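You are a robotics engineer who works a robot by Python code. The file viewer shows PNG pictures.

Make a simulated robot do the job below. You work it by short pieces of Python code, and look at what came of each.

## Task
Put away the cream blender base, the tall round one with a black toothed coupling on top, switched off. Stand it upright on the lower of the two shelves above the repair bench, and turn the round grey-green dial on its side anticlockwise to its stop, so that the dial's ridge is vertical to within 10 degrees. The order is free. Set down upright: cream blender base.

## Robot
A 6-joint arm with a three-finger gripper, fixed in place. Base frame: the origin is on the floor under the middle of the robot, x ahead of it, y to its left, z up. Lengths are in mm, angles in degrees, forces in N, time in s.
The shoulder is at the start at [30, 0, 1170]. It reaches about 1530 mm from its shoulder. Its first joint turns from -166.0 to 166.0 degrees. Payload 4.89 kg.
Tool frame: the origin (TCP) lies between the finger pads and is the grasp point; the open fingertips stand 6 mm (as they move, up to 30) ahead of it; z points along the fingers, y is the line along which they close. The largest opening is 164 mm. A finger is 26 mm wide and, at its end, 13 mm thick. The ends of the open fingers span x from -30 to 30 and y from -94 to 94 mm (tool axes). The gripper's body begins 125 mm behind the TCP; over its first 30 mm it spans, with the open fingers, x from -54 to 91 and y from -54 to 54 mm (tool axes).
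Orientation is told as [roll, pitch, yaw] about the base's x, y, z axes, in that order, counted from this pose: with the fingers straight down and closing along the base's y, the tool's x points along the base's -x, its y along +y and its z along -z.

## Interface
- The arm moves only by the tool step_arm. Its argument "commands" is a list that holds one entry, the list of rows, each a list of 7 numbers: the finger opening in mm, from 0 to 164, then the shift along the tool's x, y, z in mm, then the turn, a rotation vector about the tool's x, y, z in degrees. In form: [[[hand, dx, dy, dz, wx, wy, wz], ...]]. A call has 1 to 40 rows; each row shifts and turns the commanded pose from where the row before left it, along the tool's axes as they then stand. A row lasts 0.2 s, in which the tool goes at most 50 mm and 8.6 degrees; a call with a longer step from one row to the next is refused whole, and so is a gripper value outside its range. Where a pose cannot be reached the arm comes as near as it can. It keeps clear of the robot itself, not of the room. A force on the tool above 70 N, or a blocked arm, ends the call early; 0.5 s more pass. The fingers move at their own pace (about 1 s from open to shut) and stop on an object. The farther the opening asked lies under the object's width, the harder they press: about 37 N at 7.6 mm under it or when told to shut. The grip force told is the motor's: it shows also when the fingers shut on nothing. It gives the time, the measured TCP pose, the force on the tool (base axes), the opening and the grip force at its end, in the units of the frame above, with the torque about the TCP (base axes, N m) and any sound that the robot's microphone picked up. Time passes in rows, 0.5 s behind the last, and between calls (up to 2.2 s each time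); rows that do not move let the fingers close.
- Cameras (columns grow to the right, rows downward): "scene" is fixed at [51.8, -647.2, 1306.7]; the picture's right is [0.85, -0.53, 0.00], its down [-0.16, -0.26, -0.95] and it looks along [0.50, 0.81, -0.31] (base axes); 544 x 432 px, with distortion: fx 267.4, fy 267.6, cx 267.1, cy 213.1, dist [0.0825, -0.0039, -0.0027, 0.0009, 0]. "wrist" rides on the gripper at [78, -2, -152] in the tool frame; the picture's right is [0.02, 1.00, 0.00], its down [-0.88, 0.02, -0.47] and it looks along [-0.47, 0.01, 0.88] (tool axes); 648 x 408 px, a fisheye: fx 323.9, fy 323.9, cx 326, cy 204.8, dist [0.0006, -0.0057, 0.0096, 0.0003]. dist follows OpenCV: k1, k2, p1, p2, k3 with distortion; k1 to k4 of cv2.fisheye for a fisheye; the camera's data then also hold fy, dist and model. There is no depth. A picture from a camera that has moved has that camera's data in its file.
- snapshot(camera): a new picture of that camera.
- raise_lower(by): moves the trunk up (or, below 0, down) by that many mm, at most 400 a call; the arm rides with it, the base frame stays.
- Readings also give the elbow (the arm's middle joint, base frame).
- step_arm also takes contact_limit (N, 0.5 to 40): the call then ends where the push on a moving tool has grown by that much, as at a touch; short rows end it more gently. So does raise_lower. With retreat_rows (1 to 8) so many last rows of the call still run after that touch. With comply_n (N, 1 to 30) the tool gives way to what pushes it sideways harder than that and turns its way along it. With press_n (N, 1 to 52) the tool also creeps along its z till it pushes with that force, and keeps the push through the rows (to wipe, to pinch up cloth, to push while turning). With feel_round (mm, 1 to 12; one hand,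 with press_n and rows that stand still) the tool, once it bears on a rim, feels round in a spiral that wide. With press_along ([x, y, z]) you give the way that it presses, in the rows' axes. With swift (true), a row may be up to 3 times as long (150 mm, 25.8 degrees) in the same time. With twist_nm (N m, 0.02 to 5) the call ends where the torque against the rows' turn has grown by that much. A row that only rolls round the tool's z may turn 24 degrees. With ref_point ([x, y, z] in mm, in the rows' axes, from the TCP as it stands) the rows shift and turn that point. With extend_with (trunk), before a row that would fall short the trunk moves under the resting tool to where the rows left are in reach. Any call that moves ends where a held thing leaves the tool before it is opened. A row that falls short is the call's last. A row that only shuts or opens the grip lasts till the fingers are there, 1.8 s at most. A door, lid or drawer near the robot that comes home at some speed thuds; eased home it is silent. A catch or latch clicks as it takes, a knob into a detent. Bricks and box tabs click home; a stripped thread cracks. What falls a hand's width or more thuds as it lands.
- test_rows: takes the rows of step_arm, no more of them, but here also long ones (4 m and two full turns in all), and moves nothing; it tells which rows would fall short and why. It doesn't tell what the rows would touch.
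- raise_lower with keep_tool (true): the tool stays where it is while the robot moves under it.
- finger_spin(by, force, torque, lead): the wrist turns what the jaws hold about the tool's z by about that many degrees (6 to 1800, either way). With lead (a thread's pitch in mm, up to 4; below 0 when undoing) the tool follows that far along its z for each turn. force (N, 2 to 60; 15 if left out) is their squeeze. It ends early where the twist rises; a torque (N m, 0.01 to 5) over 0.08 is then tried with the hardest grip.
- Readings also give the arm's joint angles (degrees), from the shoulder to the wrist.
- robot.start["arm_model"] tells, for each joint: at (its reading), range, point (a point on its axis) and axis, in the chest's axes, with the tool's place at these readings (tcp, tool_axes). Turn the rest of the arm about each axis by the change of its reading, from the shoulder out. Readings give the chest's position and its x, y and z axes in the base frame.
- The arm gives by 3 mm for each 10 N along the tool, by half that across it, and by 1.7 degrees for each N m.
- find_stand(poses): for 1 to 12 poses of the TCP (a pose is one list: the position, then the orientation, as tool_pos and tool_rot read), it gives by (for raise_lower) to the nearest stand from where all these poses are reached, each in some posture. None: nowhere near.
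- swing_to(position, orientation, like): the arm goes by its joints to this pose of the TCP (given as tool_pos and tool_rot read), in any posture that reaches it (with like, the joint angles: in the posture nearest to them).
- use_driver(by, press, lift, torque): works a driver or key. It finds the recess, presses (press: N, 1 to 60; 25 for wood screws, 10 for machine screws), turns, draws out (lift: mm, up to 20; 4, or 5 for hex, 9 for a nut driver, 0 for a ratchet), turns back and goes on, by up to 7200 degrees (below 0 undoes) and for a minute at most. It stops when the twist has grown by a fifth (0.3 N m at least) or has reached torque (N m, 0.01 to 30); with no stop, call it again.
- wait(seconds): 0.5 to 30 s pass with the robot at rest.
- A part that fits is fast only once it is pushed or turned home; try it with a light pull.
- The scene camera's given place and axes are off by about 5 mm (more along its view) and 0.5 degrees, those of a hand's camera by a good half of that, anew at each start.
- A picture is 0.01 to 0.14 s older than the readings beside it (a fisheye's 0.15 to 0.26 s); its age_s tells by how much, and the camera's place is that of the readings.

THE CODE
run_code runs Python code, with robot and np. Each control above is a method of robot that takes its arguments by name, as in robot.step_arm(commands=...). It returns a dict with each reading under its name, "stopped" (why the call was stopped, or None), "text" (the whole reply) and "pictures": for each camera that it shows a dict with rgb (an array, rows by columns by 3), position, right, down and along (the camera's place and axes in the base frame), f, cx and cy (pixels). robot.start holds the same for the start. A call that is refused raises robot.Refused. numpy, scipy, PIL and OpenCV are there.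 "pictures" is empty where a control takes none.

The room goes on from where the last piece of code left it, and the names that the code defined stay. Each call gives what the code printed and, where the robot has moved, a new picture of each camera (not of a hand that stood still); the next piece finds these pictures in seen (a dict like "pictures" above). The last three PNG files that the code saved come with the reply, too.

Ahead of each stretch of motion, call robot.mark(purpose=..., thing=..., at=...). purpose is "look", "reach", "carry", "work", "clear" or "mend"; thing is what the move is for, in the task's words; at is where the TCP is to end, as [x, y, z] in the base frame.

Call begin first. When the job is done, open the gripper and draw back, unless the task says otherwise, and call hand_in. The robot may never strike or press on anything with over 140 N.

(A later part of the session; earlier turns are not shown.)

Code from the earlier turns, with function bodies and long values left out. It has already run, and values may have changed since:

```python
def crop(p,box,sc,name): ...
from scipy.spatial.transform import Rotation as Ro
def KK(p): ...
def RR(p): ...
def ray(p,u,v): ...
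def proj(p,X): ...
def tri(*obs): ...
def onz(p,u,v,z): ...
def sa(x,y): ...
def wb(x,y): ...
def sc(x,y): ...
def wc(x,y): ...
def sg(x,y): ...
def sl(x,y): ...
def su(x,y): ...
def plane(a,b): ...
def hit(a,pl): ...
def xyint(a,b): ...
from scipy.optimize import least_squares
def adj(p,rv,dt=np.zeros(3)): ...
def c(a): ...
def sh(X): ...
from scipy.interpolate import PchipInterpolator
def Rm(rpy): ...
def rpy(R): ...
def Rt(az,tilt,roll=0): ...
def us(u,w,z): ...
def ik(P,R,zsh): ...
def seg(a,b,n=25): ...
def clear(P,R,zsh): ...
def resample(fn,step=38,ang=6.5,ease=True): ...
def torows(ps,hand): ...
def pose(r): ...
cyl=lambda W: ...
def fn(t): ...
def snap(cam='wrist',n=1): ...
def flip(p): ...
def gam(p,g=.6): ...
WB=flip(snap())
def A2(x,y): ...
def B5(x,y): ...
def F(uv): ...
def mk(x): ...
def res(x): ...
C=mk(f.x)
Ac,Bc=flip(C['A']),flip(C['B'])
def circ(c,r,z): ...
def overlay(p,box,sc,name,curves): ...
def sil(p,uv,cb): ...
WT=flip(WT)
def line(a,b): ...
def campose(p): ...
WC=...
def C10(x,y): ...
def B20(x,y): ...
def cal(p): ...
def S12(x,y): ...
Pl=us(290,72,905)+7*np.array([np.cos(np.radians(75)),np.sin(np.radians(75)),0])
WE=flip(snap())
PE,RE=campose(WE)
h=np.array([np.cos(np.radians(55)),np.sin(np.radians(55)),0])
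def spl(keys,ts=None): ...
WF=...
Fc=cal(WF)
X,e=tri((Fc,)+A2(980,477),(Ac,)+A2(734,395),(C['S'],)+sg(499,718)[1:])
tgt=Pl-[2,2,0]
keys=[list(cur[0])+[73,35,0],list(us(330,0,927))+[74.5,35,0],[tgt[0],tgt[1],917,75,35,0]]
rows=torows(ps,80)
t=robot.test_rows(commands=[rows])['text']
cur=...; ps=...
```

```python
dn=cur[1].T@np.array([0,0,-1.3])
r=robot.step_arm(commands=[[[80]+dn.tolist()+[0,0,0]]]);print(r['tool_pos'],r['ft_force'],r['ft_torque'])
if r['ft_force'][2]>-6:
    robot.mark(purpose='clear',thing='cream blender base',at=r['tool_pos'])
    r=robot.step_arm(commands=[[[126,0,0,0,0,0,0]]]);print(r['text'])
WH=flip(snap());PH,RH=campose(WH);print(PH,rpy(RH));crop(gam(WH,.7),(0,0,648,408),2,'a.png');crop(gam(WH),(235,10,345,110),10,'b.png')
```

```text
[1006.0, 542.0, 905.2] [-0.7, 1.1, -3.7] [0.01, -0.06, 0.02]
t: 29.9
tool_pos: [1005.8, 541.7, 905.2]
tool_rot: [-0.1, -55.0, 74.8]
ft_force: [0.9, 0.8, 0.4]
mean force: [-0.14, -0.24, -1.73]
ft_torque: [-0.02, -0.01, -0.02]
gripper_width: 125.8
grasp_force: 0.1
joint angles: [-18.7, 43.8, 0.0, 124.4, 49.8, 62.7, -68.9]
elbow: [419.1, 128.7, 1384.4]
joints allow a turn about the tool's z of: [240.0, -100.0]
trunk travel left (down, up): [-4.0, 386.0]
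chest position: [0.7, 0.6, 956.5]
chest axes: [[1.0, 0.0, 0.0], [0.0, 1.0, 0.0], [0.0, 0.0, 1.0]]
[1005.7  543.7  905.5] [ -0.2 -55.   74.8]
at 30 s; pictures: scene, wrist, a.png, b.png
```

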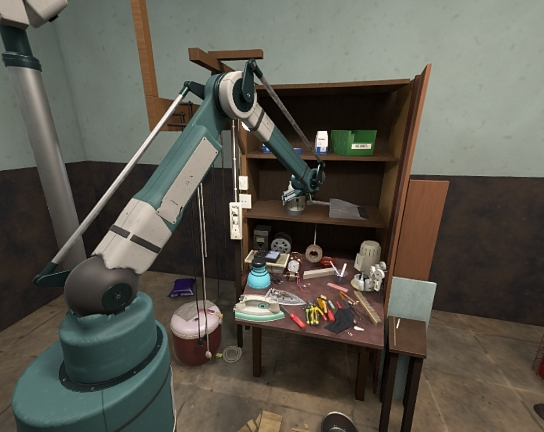

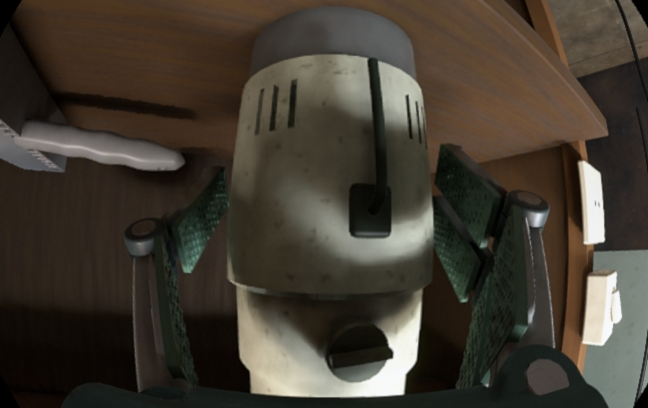

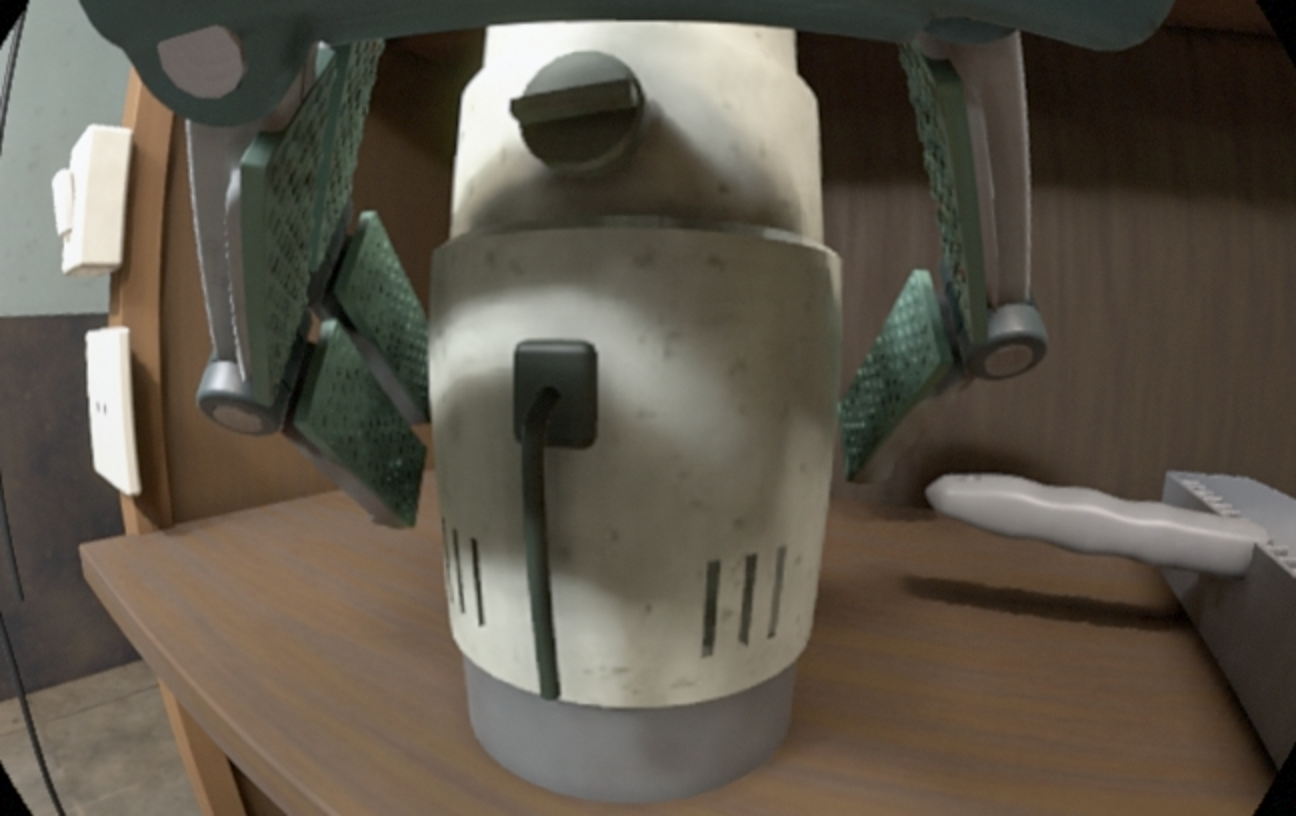

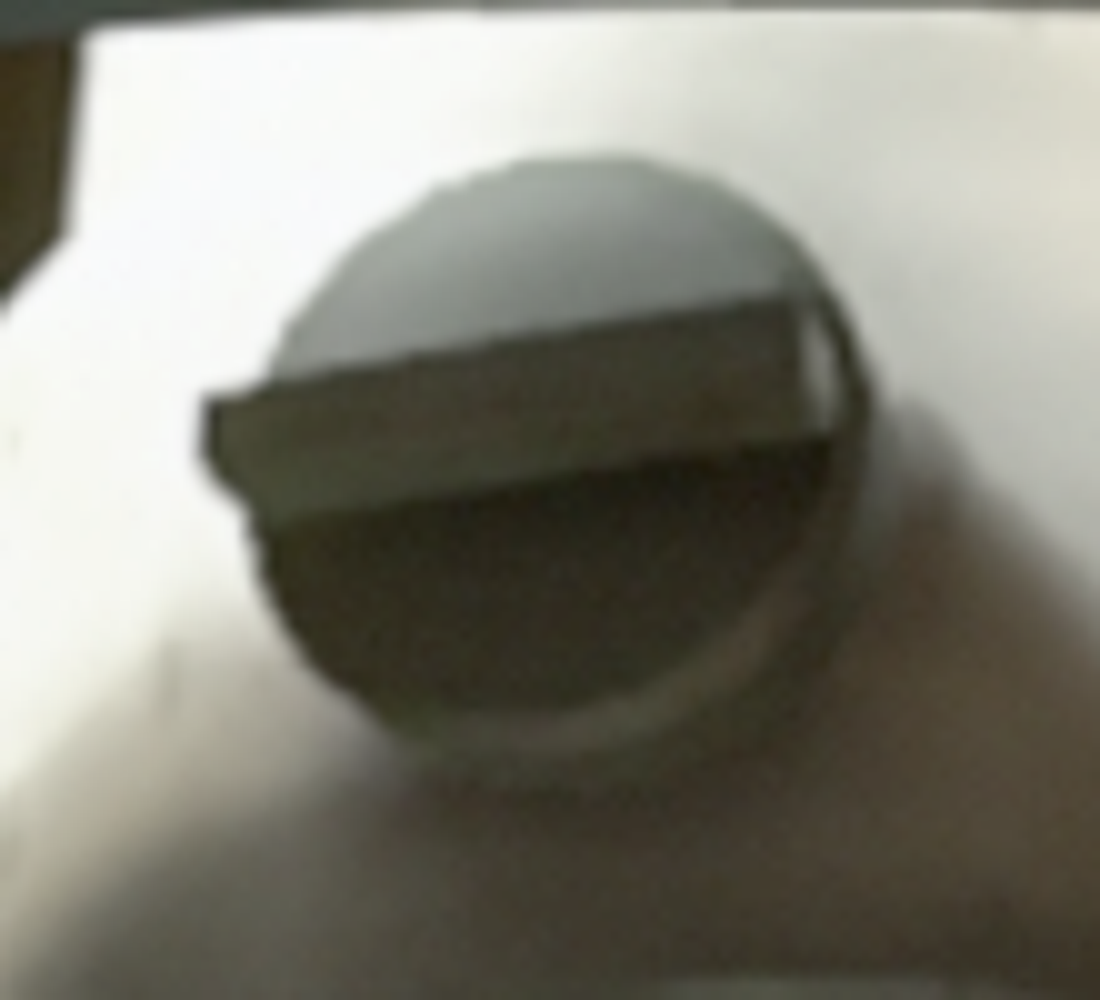

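```python
Rz=Ro.from_euler('z',74.8-55,degrees=True).as_matrix()
rt=np.array([np.sin(np.radians(55)),-np.cos(np.radians(55)),0])
ridge=PH+Rz@(np.array([874.5,170,646.5])+1.2*rt-[925,217.9,584.9]);axis=PH+Rz@(np.array([918.5,213,646.5])+1.2*rt-[925,217.9,584.9])
azd=np.degrees(np.arctan2(*(axis-ridge)[[1,0]]));print(ridge,axis,azd,sh(axis))
hd=lambda a:np.array([np.cos(np.radians(a)),np.sin(np.radians(a)),0])
Ppre=ridge-(30+32)*hd(azd)
keys=[list(PH)+[74.8,35,0],list(PH-52*hd(74)+[0,0,27])+[73,25,4],list(PH-100*hd(71.5)+[0,0,52])+[68,11,32],list(Ppre)+[azd,0,90]]
ps=resample(spl(keys,[0,.28,.6,1]),22,8)
def tipz(wd): return 6+np.sqrt(70**2-(wd/2-29)**2)-np.sqrt(70**2-53**2)
def fingerpts(P,R,wd):
    q=[(x,wd/2,tipz(wd)-z) for x in (-30,-15,0,15,30) for z in (0,20,40,70)]+[(x,-wd/2,tipz(wd)-z) for x in (-13,0,13) for z in (0,20,40,70)]
    return P+np.array(q)@R.T
hands=[]
for P,R in ps[1:]:
    back=np.linalg.norm((P-axis)[:2]);wd=126 if back<100 else 42;hands.append(wd)
    q=fingerpts(P,R,wd);print(round(back),wd,'gap',round(np.linalg.norm((q-axis)[:,:2],axis=1).min()-50.5),*clear(P,R,956.5))
rows=torows(ps,hands);print(robot.test_rows(commands=[rows])['text'])
```

```text
[975.5 481.2 967.1] [1002.4  536.6  967.1] 64.14145682243637 [290.3  70.4 967.1]
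2 126 gap 11 [-18.3  43.5 124.8  51.1  62.7 -69.6] [(68, 'f2', 'loshelf'), (71, 'body', 'upshelf'), (78, 'fore', 'bulb')]
12 126 gap 11 [-17.3  42.7 125.8  53.6  62.5 -70.6] [(71, 'f2', 'loshelf'), (80, 'body', 'upshelf'), (88, 'fore', 'bulb')]
30 126 gap 10 [-16.   41.7 127.6  57.7  61.9 -71.2] [(80, 'f2', 'loshelf'), (93, 'body', 'upshelf'), (104, 'fore', 'bulb')]
49 126 gap 9 [-14.7  40.9 129.7  62.4  61.1 -70.9] [(92, 'f2', 'loshelf'), (104, 'body', 'upshelf'), (120, 'fore', 'bulb')]
64 126 gap 10 [-13.7  40.3 131.8  66.9  59.9 -67.3] [(107, 'f1', 'loshelf'), (116, 'body', 'upshelf'), (133, 'fore', 'bulb')]
75 126 gap 11 [-13.   40.  133.5  70.4  58.7 -62.5] [(99, 'f1', 'loshelf'), (126, 'body', 'upshelf'), (143, 'fore', 'bulb')]
84 126 gap 13 [-12.5  39.8 135.   73.5  57.7 -57.3] [(91, 'f1', 'loshelf'), (116, 'f2', 'upshelf'), (150, 'fore', 'bulb')]
91 126 gap 16 [-12.1  39.7 136.5  76.3  56.8 -51.8] [(83, 'f1', 'loshelf'), (106, 'f2', 'upshelf'), (156, 'fore', 'bulb')]
97 126 gap 20 [-11.9  39.7 137.8  78.8  56.  -45.9] [(74, 'f1t', 'loshelf'), (97, 'f2', 'upshelf'), (159, 'upper', 'beam')]
103 42 gap 19 [-11.7  39.7 138.9  81.   55.4 -39.9] [(67, 'f1t', 'loshelf'), (89, 'f2', 'upshelf'), (160, 'upper', 'beam')]
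108 42 gap 25 [-11.5  39.8 140.   82.9  54.9 -33.6] [(61, 'f1t', 'loshelf'), (82, 'f2', 'upshelf'), (161, 'upper', 'beam')]
112 42 gap 30 [-11.4  39.8 140.9  84.7  54.4 -27.2] [(56, 'f1t', 'loshelf'), (77, 'f2', 'upshelf'), (162, 'upper', 'beam')]
116 42 gap 34 [-11.3  39.9 141.8  86.2  53.9 -20.7] [(53, 'f1t', 'loshelf'), (74, 'f2', 'upshelf'), (162, 'upper', 'beam')]
119 42 gap 38 [-11.3  40.  142.5  87.6  53.5 -14. ] [(51, 'f1t', 'loshelf'), (72, 'f2', 'upshelf'), (162, 'upper', 'beam')]
121 42 gap 41 [-11.3  40.1 143.2  88.9  53.2  -7.2] [(51, 'f1t', 'loshelf'), (72, 'f2', 'upshelf'), (163, 'upper', 'beam')]
123 42 gap 42 [-11.3  40.1 143.7  89.6  52.9  -2.4] [(52, 'f1t', 'loshelf'), (72, 'f2', 'upshelf'), (163, 'upper', 'beam')]
124 42 gap 43 [-11.3  40.2 143.9  90.   52.8  -0. ] [(53, 'f1t', 'loshelf'), (73, 'f2', 'upshelf'), (162, 'upper', 'beam')]
every row is in reach
at 30 s; pictures: scene, wrist
```

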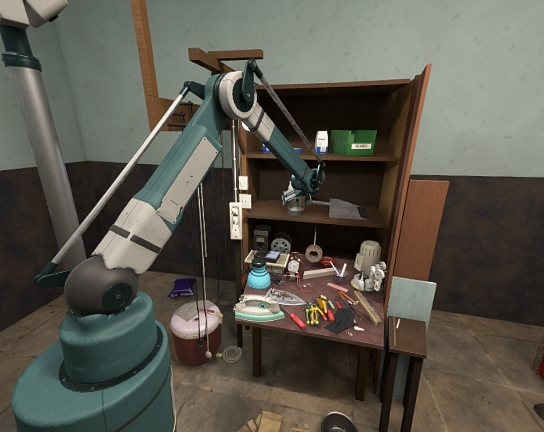

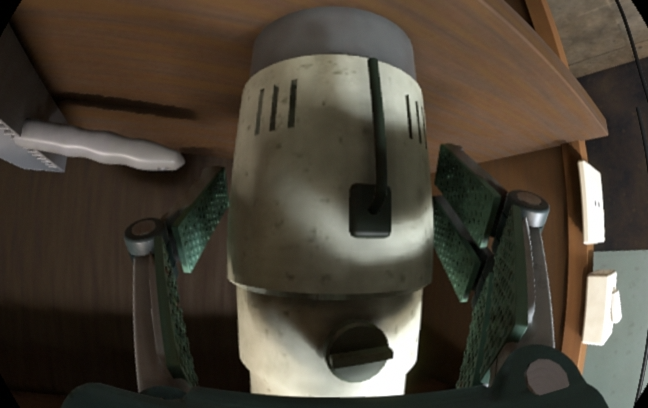

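```python
robot.mark(purpose='reach',thing='round grey-green dial',at=(ridge-18*hd(azd)).tolist())
r=robot.step_arm(commands=[rows]);print(r['text']);print(ps[-1][0])
WI=flip(snap(n=3));PI,RI=campose(WI);print(PI,np.round(RI,3).tolist());crop(gam(WI,.7),(0,0,648,408),2,'a.png');crop(gam(WI,.6),(260,140,390,270),9,'b.png')
```

```text
t: 33.6
tool_pos: [948.7, 422.9, 964.9]
tool_rot: [89.9, 0.1, -25.6]
ft_force: [0.1, 0.0, 0.0]
ft_torque: [-0.03, -0.01, -0.03]
gripper_width: 42.1
grasp_force: 0.2
joint angles: [-11.2, 40.3, 0.0, 144.0, 89.9, 53.2, 0.2]
elbow: [406.4, 72.8, 1407.8]
joints allow a turn about the tool's z of: [170.0, -170.0]
trunk travel left (down, up): [-4.0, 386.0]
chest position: [0.6, 0.6, 956.5]
chest axes: [[1.0, 0.0, 0.0001], [0.0, 1.0, 0.0], [-0.0001, 0.0, 1.0]]
[948.5 425.5 967.1]
[948.4 424.2 966.2] [[-0.903, 0.002, 0.43], [0.43, -0.0, 0.903], [0.002, 1.0, -0.0]]
at 34 s; pictures: scene, wrist, a.png, b.png
```

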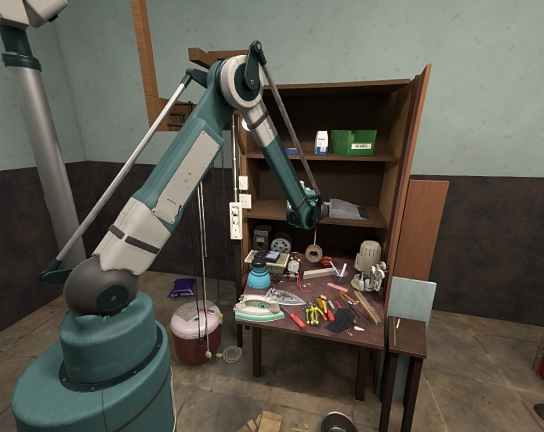

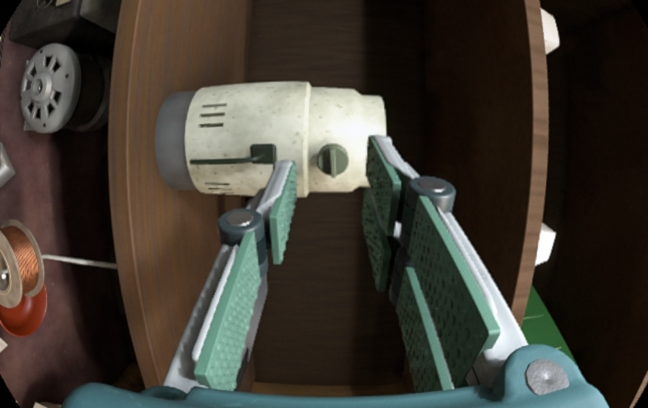

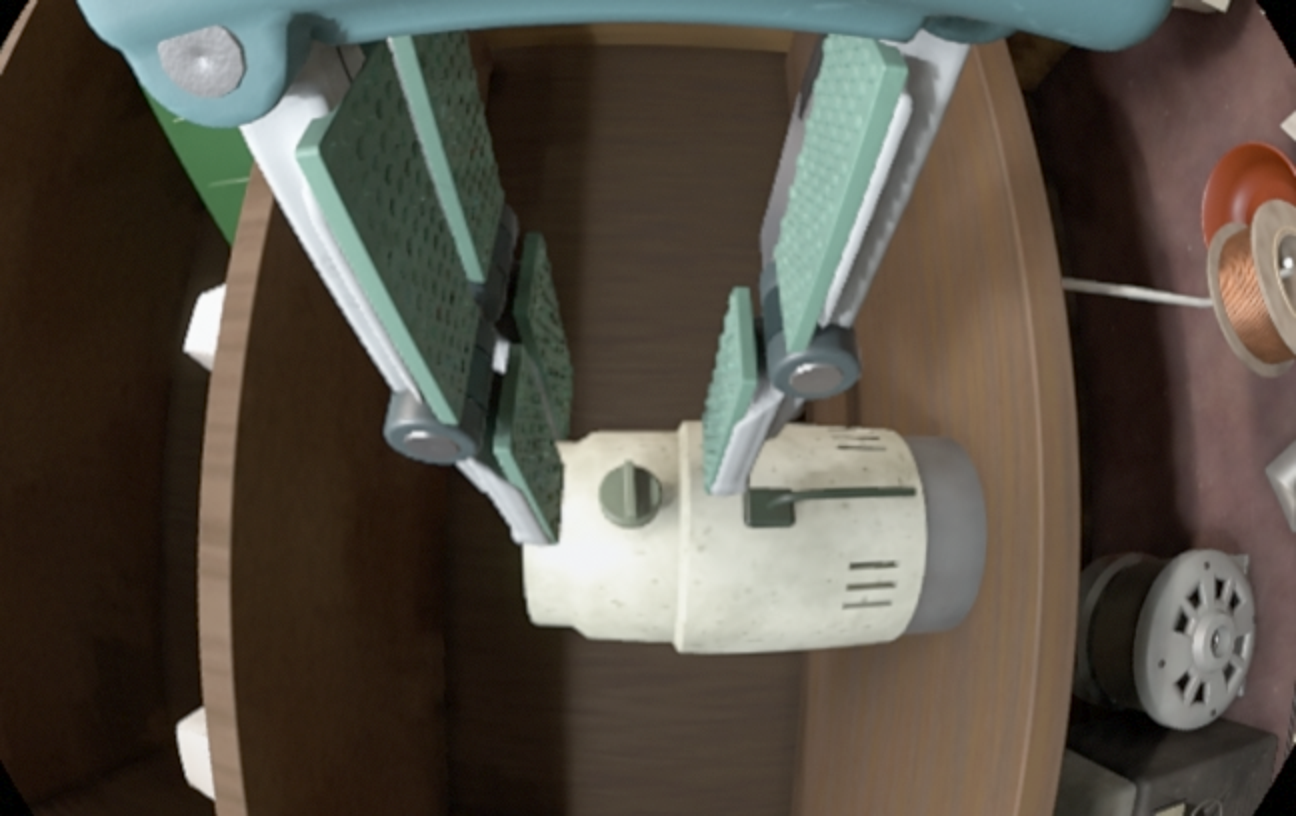

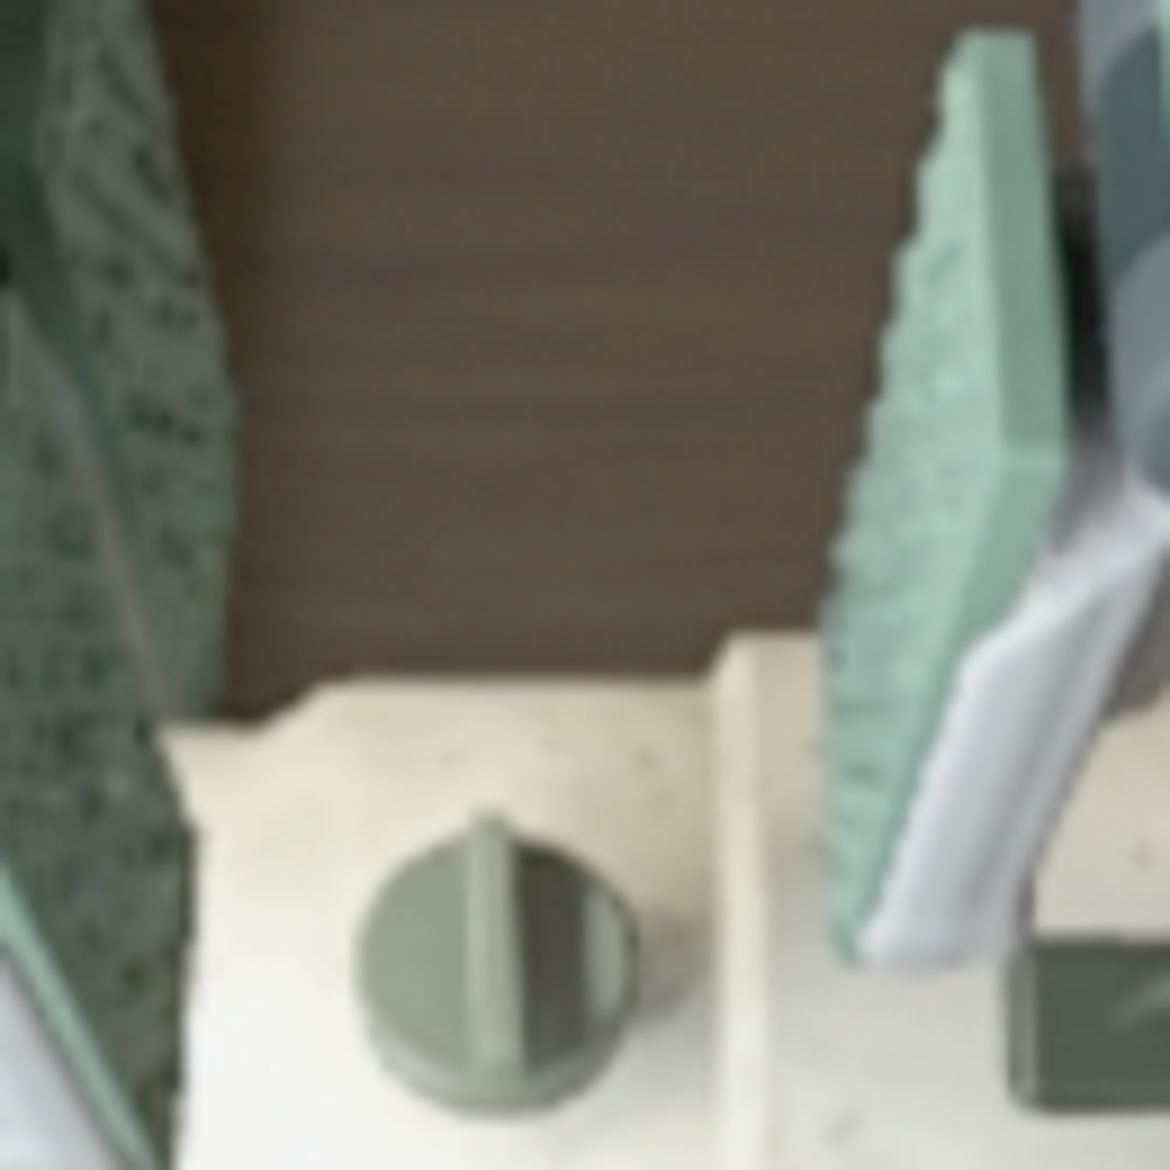

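```python
crop(gam(WB),(90,80,210,265),7,'a.png');crop(gam(WB),(440,110,540,240),9,'b.png');crop(gam(WI,.6),(245,110,405,285),7,'c.png')
def I9(x,y): return (260+(x+.5)/9-.5,140+(y+.5)/9-.5)
for nm,(H_,I_) in {'raw':(WH,WI),'cal':(cal(WH),cal(WI))}.items():
    L=tri((H_,)+C10(203,430),(I_,)+I9(493,1065));R_=tri((H_,)+C10(802,328),(I_,)+I9(490,812));print(nm,L,R_,RI.T@((L[0]+R_[0])/2-PI))
```

```text
raw (array([967.7, 483.4, 968. ]), [2.6, 2.6]) (array([985.4, 473.2, 969. ]), [2.4, 2.4]) [-2.1  2.4 60.9]
cal (array([967.7, 485.3, 968.3]), [1.8, 1.8]) (array([986.3, 475.2, 969.4]), [1.5, 1.5]) [-1.7  2.7 62.8]
at 34 s; pictures: a.png, b.png, c.png
```

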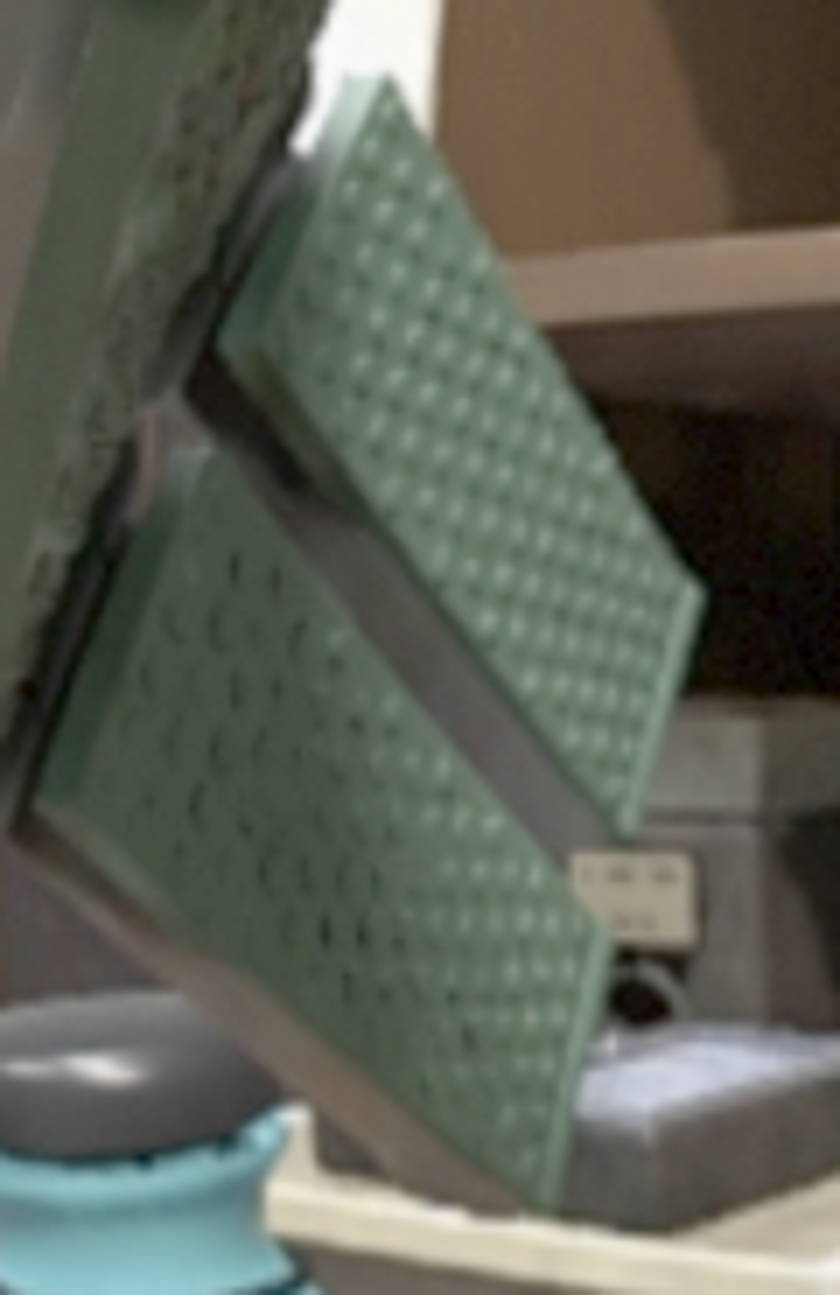

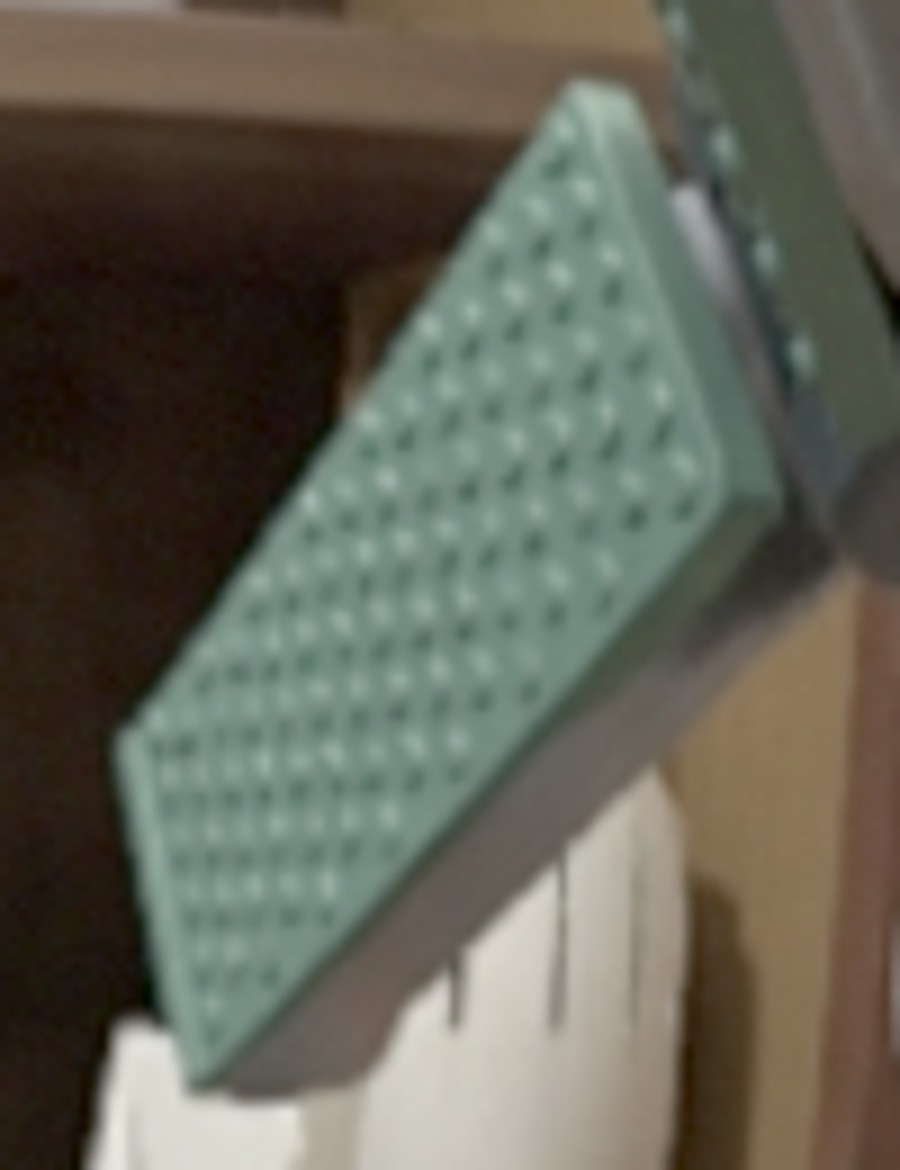

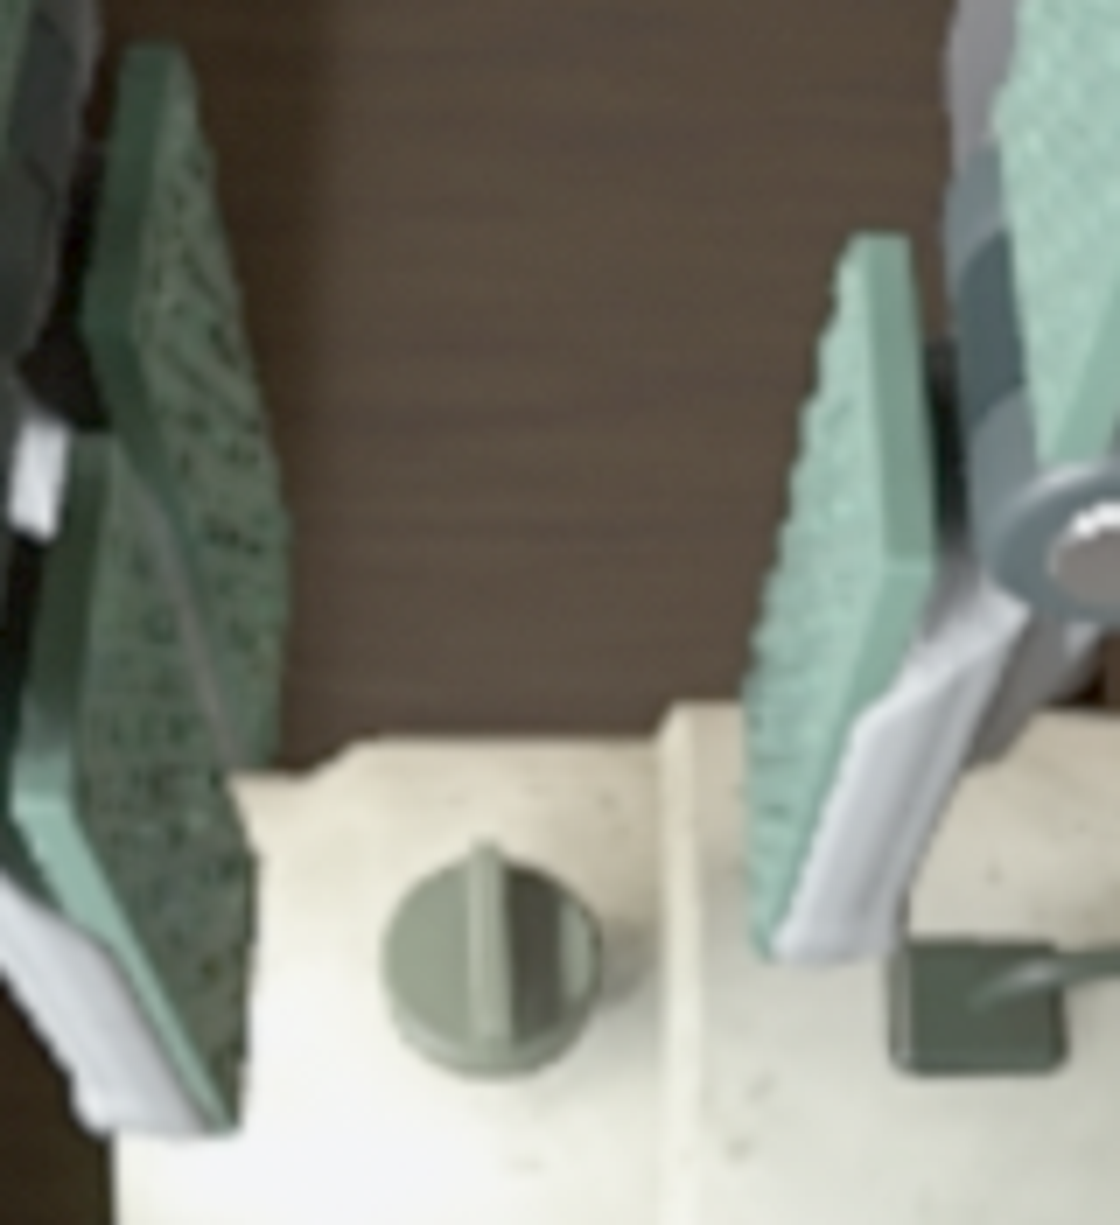

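```python
def cr(x0,y0,sc): return lambda x,y:np.array([x0+(x+.5)/sc-.5,y0+(y+.5)/sc-.5])
a7=cr(90,80,7);b9=cr(440,110,9);c7=cr(245,110,7)
# (x, side, tip?, opening index, pixel)
fing=[(-30,1,1,0,a7(706,592)),(-4,1,1,0,a7(634,838)),(4,1,1,0,a7(614,936)),(30,1,1,0,a7(555,1216)),(-30,1,0,0,a7(386,75)),(-4,1,0,0,a7(255,342)),(4,1,0,0,a7(213,448)),(30,1,0,0,a7(72,808)),
 (-13,-1,1,0,b9(113,740)),(13,-1,1,0,b9(192,1088)),(-13,-1,0,0,b9(575,80)),(13,-1,0,0,b9(728,492)),
 (-30,1,1,1,c7(292,528)),(-4,1,1,1,c7(273,765)),(4,1,1,1,c7(260,855)),(30,1,1,1,c7(236,1133)),(-30,1,0,1,c7(175,45)),(-4,1,0,1,c7(128,325)),(4,1,0,1,c7(113,436)),(30,1,0,1,c7(66,802)),
 (13,-1,1,1,c7(757,960)),(-13,-1,0,1,c7(855,235)),(13,-1,0,1,c7(888,565))]
views={'B':WB,'C':WC,'H':WH,'I':WI};vp={k:campose(v) for k,v in views.items()}
feat={'rL':dict(B=B20(235,550),C=C10(178,432),H=C10(203,430),I=I9(493,1062)),'rR':dict(B=B20(695,553),C=C10(765,333),H=C10(802,328),I=I9(490,812))}
free={'gTL':dict(B=B5(392,716),C=A2(510,342),H=A2(516,343),I=c7(893,1066)),'gBR':dict(B=B5(462,806),C=A2(582,444),H=A2(590,446),I=c7(1058,942)),
 'cordend':dict(B=B5(427,1037),C=A2(544,694),H=A2(550,697),I=A2(914,491)),'slotT':dict(B=B5(336,878),C=A2(469,536),H=A2(475,539),I=A2(850,566)),'slotB':dict(B=B5(341,956),C=A2(476,626),H=A2(482,626),I=A2(896,565))}
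sils=[('C',A2(428,400),'lo',-1),('C',A2(832,400),'lo',1),('H',A2(431,280),'lo',-1),('H',A2(841,280),'lo',1),('I',A2(700,421.5),'lo',1),('I',A2(700,653),'lo',-1),('B',B5(263,620),'lo',-1),('B',B5(743,620),'lo',1),
 ('C',A2(449,180),'up',-1),('C',A2(814,180),'up',1),('H',A2(454,180),'up',-1),('H',A2(821,180),'up',1),('I',I9(490,680),'up',1),('I',A2(628,640),'up',-1),('B',B5(281,440),'up',-1),('B',B5(731,440),'up',1)]
def wcam(P,R,x):
    T=adj(WT,x[:3],x[3:6]);q=dict(T);q['position']=P+R@T['position']
    for k in ('right','down','along'): q[k]=R@T[k]
    return q
def unpack(x):
    V={}
    for i,k in enumerate(views):
        n=x[37+6*i:43+6*i];V[k]=wcam(vp[k][0]+n[3:],Ro.from_rotvec(np.radians(n[:3])).as_matrix()@vp[k][1],x);V[k]['rgb']=views[k]['rgb']
    return V
def body(x,k,v):
    b=x[10:14] if k in 'BC' else x[14:18];return b[:3]+np.array(v)@Ro.from_euler('z',b[3],degrees=True).as_matrix().T
def res(x):
    T=adj(WT,x[:3],x[3:6]);e,Lp,t0,t1=x[6:10];rr,hl,rlo,rup=x[18:22];V=unpack(x);r=[]
    for fx,sd,tip,oi,uv in fing: r+=list((proj(T,[fx,sd*((81.75,21.05)[oi]+e),(t0,t1)[oi]-(0 if tip else Lp)])[0]-uv)/.7)
    for n,o in feat.items():
        for k,uv in o.items(): r+=list((proj(V[k],body(x,k,[-rr,hl if n=='rL' else -hl,0]))[0]-uv)/.5)
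    for i,(n,o) in enumerate(free.items()):
        for k,uv in o.items(): r+=list((proj(V[k],body(x,k,x[22+3*i:25+3*i]))[0]-uv)/.8)
    for k,uv,w,sg_ in sils:
        o,d=ray(V[k],*uv);n=np.array([d[1],-d[0]])/np.linalg.norm(d[:2]);r.append(((o[:2]-body(x,k,[0,0,0])[:2])@n-sg_*(rlo if w=='lo' else rup))/.4)
    return np.r_[r,x[:3]/.35,x[3:6]/3,e/.7,(t0-6)/.7,(t1-30)/.7,(rlo-50.3)/.8,x[37:]/np.tile([.12]*3+[.7]*3,4)]
x0=np.r_[np.zeros(6),0,65,6,30,918.5,213,646.5,44.3,1002.4,536.6,967.1,64.1,61.5,10.5,50.5,46,[-54,7,-42],[-54,-7,-58],[-52,0,-122],[-42,26,-85],[-42,26,-110],np.zeros(24)]
f=least_squares(res,x0,loss='soft_l1');X=f.x;np.set_printoptions(precision=2)
print(X[:6],X[6:10],X[10:14],X[14:18],X[18:22],X[22:37],X[37:],sep='\n');print(np.round(f.fun,1))
V=unpack(X);n=X[55:61];PI2=vp['I'][0]+n[3:];RI2=Ro.from_rotvec(np.radians(n[:3])).as_matrix()@vp['I'][1]
print('ridge in tool',RI2.T@(body(X,'I',[-X[18],0,0])-PI2),'axis dir',RI2.T@hd(X[17]))
def disc(k,d,r_): a=np.linspace(0,2*np.pi,60);return body(X,k,np.c_[np.full(60,-d),r_*np.cos(a),r_*np.sin(a)])
cv=lambda k:[disc(k,56,10.4),disc(k,46,12.5),body(X,k,seg(np.array([-X[18],X[19],0]),np.array([-X[18],-X[19],0])))]
overlay(gam(V['C']),(235,10,345,110),10,'a.png',cv('C'));overlay(gam(V['I']),(290,220,340,275),18,'b.png',cv('I'));overlay(gam(V['B']),(285,225,335,275),18,'c.png',cv('B'))
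```

```text
[-0.45 -0.23  0.24  2.83  0.56 -6.44]
[ 2.53 69.2   5.95 30.07]
[919.01 212.74 645.94  45.23]
[1003.64  536.66  968.78   64.85]
[61.7  10.7  52.13 47.32]
[ -54.46   11.32  -43.08  -54.24   -2.6   -61.4   -64.86    2.64 -108.16
  -44.4    25.85  -85.18  -43.47   25.98 -106.65]
[ 0.06 -0.02 -0.04  1.09  0.01  2.03  0.05 -0.02  0.   -1.09 -0.01 -2.03
  0.01  0.03 -0.02 -0.47  0.36  0.27 -0.05 -0.01 -0.01  0.47 -0.36 -0.27]
[-2.7  2.6 -0.8  2.8 -0.6 -0.4 -0.6  0.7  0.7 -2.4  0.7  0.3  0.7 -1.1
  1.6  0.1  3.6  0.7  1.2  1.2 -0.7 -2.6  0.   0.1 -3.7  0.5 -4.1  2.
 -2.7  0.1 -1.9  0.2  0.3 -1.6  0.9  0.8  1.1 -0.9  1.   1.5  3.5 -0.3
 -0.5 -1.5 -2.5  0.  -0.3 -2.2 -0.7 -3.4  0.2 -3.3 -1.2 -0.4  1.2  0.8
  0.1  6.1 -0.3  6.8  1.   0.4 -0.3 -0.4 -0.  -0.   0.1  0.1  0.2 -0.2
  0.2  0.4  0.4  0.2 -0.4 -0.  -0.8  0.2 -0.6 -0.8 -0.   0.1  0.2 -0.2
  0.7 -0.4  0.1 -0.9  0.1  0.8 -0.2 -0.1 -0.5 -0.1 -0.4  0.8  0.2 -1.1
 -0.1 -0.   2.  -0.3  0.7  0.5 -0.1 -0.2  0.  -1.5 -0.1 -0.4  0.  -0.8
  0.2 -0.4  0.6  0.3 -0.5  0.6 -1.3 -0.7  0.7  0.9  0.2 -2.1  3.6 -0.1
  0.1  2.3  0.5 -0.1 -0.4  1.6  0.   2.9  0.4 -0.2  0.  -1.6 -0.  -2.9
  0.1  0.3 -0.2 -0.7  0.5  0.4 -0.4 -0.1 -0.1  0.7 -0.5 -0.4]
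ridge in tool [-1.23  2.93 63.66] axis dir [0.01 0.   1.  ]
at 34 s; pictures: a.png, b.png, c.png
```

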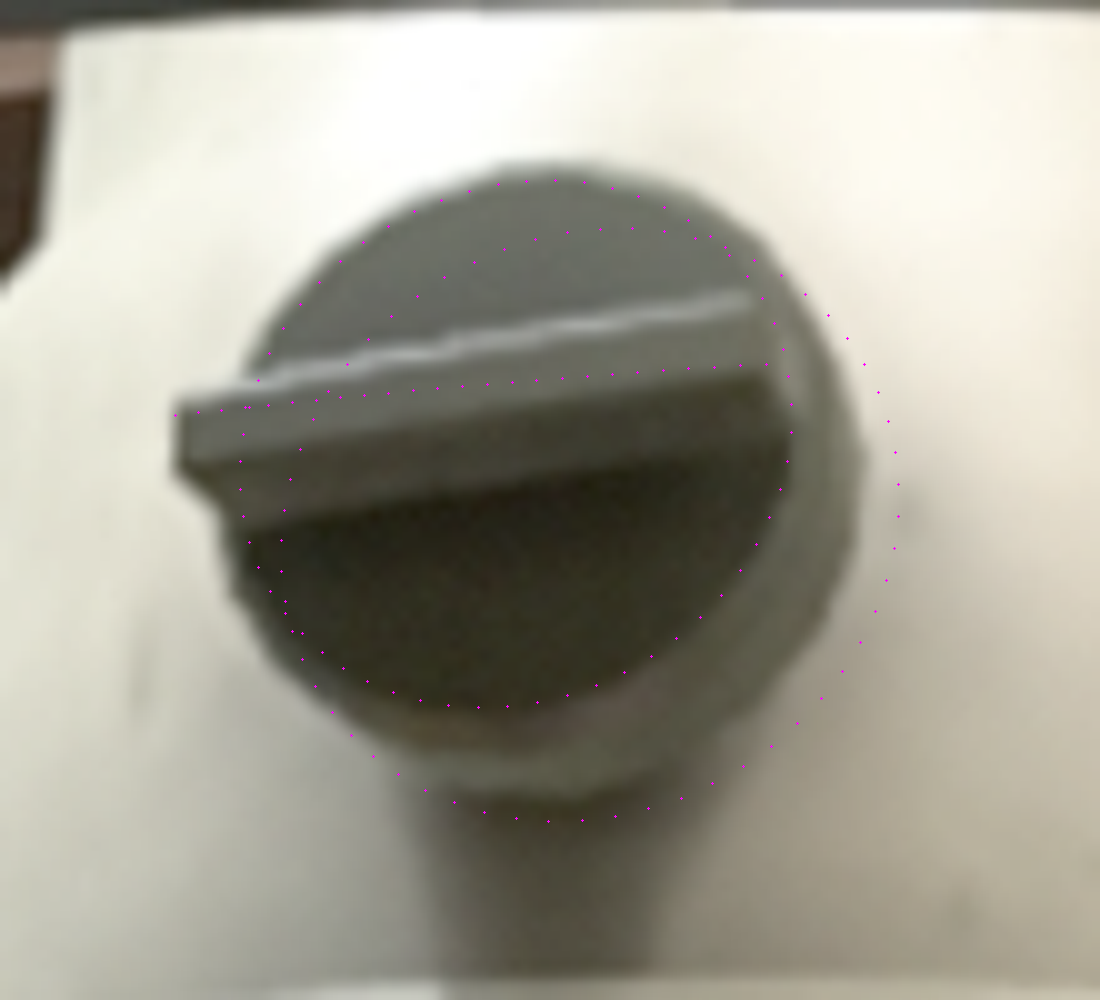

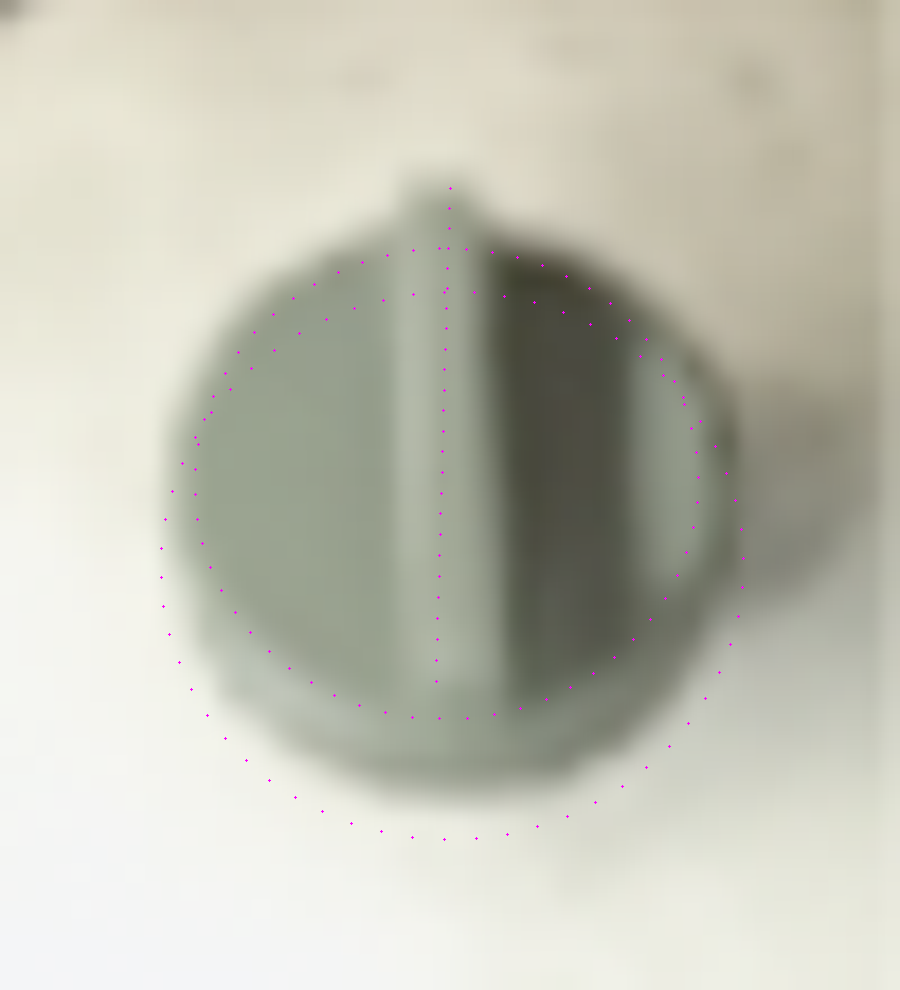

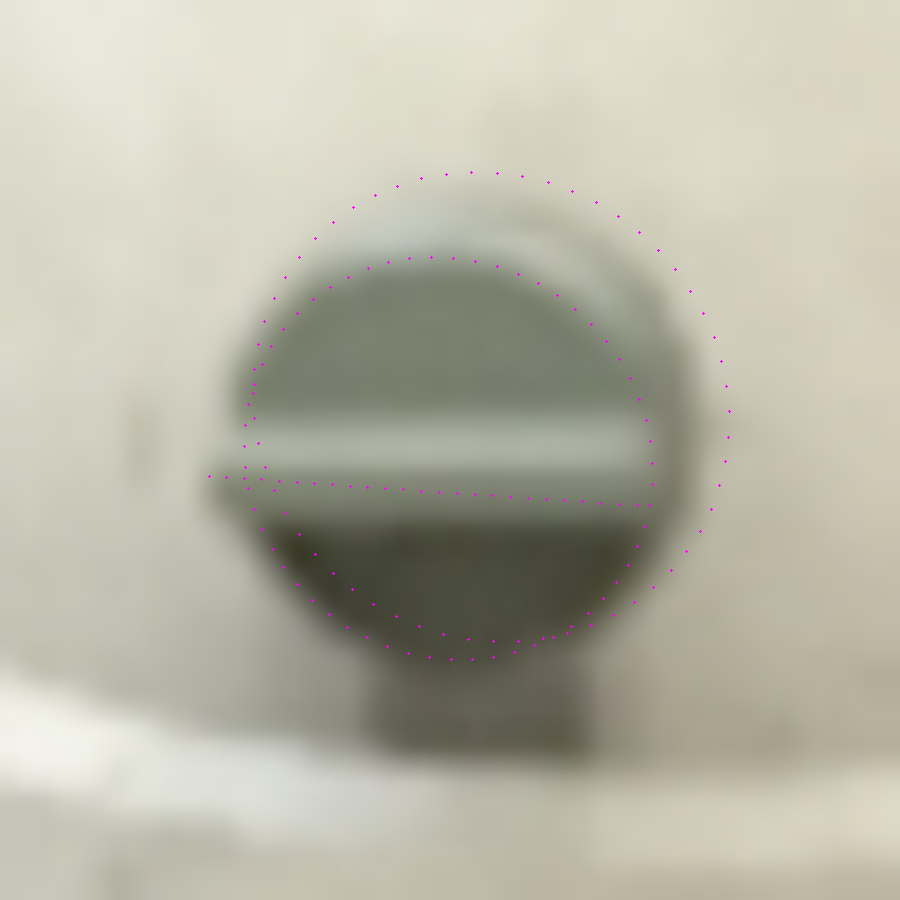

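```python
dv=np.array([-1.2,2.9,43.5])
fr=np.array([.15,.25,.25,.2,.1,.05]);fl=np.array([.3,.4,.3,0,0,0])
rows=[[42,dv[0]*b_,dv[1]*b_,dv[2]*a_,0,0,0] for a_,b_ in zip(fr,fl)]
r=robot.step_arm(commands=[rows],contact_limit=3);print(r['text'])
WJ=flip(snap(n=3));PJ,RJ=campose(WJ);print(PJ,RI.T@(PJ-PI),rpy(RJ))
VJ=wcam(PJ,RJ,X);VJ['rgb']=WJ['rgb']
print('ridge in tool (model)',RJ.T@(body(X,'I',[-X[18],0,0])-PJ))
cvs=[disc('I',56,10.4),disc('I',47.5,12),body(X,'I',seg(np.array([-X[18],X[19],-.7]),np.array([-X[18],-X[19],.7])))]
overlay(gam(VJ),(270,180,370,280),11,'a.png',cvs)
```

```text
t: 35.8
tool_pos: [970.5, 463.1, 968.2]
tool_rot: [89.8, 0.0, -25.6]
ft_force: [-0.3, -1.1, -1.6]
ft_torque: [-0.02, 0.04, -0.02]
gripper_width: 42.1
grasp_force: 0.5
joint angles: [-13.5, 41.8, 0.0, 141.7, 89.8, 51.0, 0.1]
elbow: [413.6, 92.8, 1398.1]
joints allow a turn about the tool's z of: [170.0, -170.0]
trunk travel left (down, up): [-4.0, 386.0]
chest position: [0.7, 0.6, 956.5]
chest axes: [[1.0, 0.0, 0.0], [0.0, 1.0, 0.0], [0.0, 0.0, 1.0]]
[969.76 463.8  969.06] [-2.23  2.89 44.89] [ 89.85   0.04 -25.51]
ridge in tool (model) [ 0.41 -0.22 18.65]
at 36 s; pictures: scene, wrist, a.png
```

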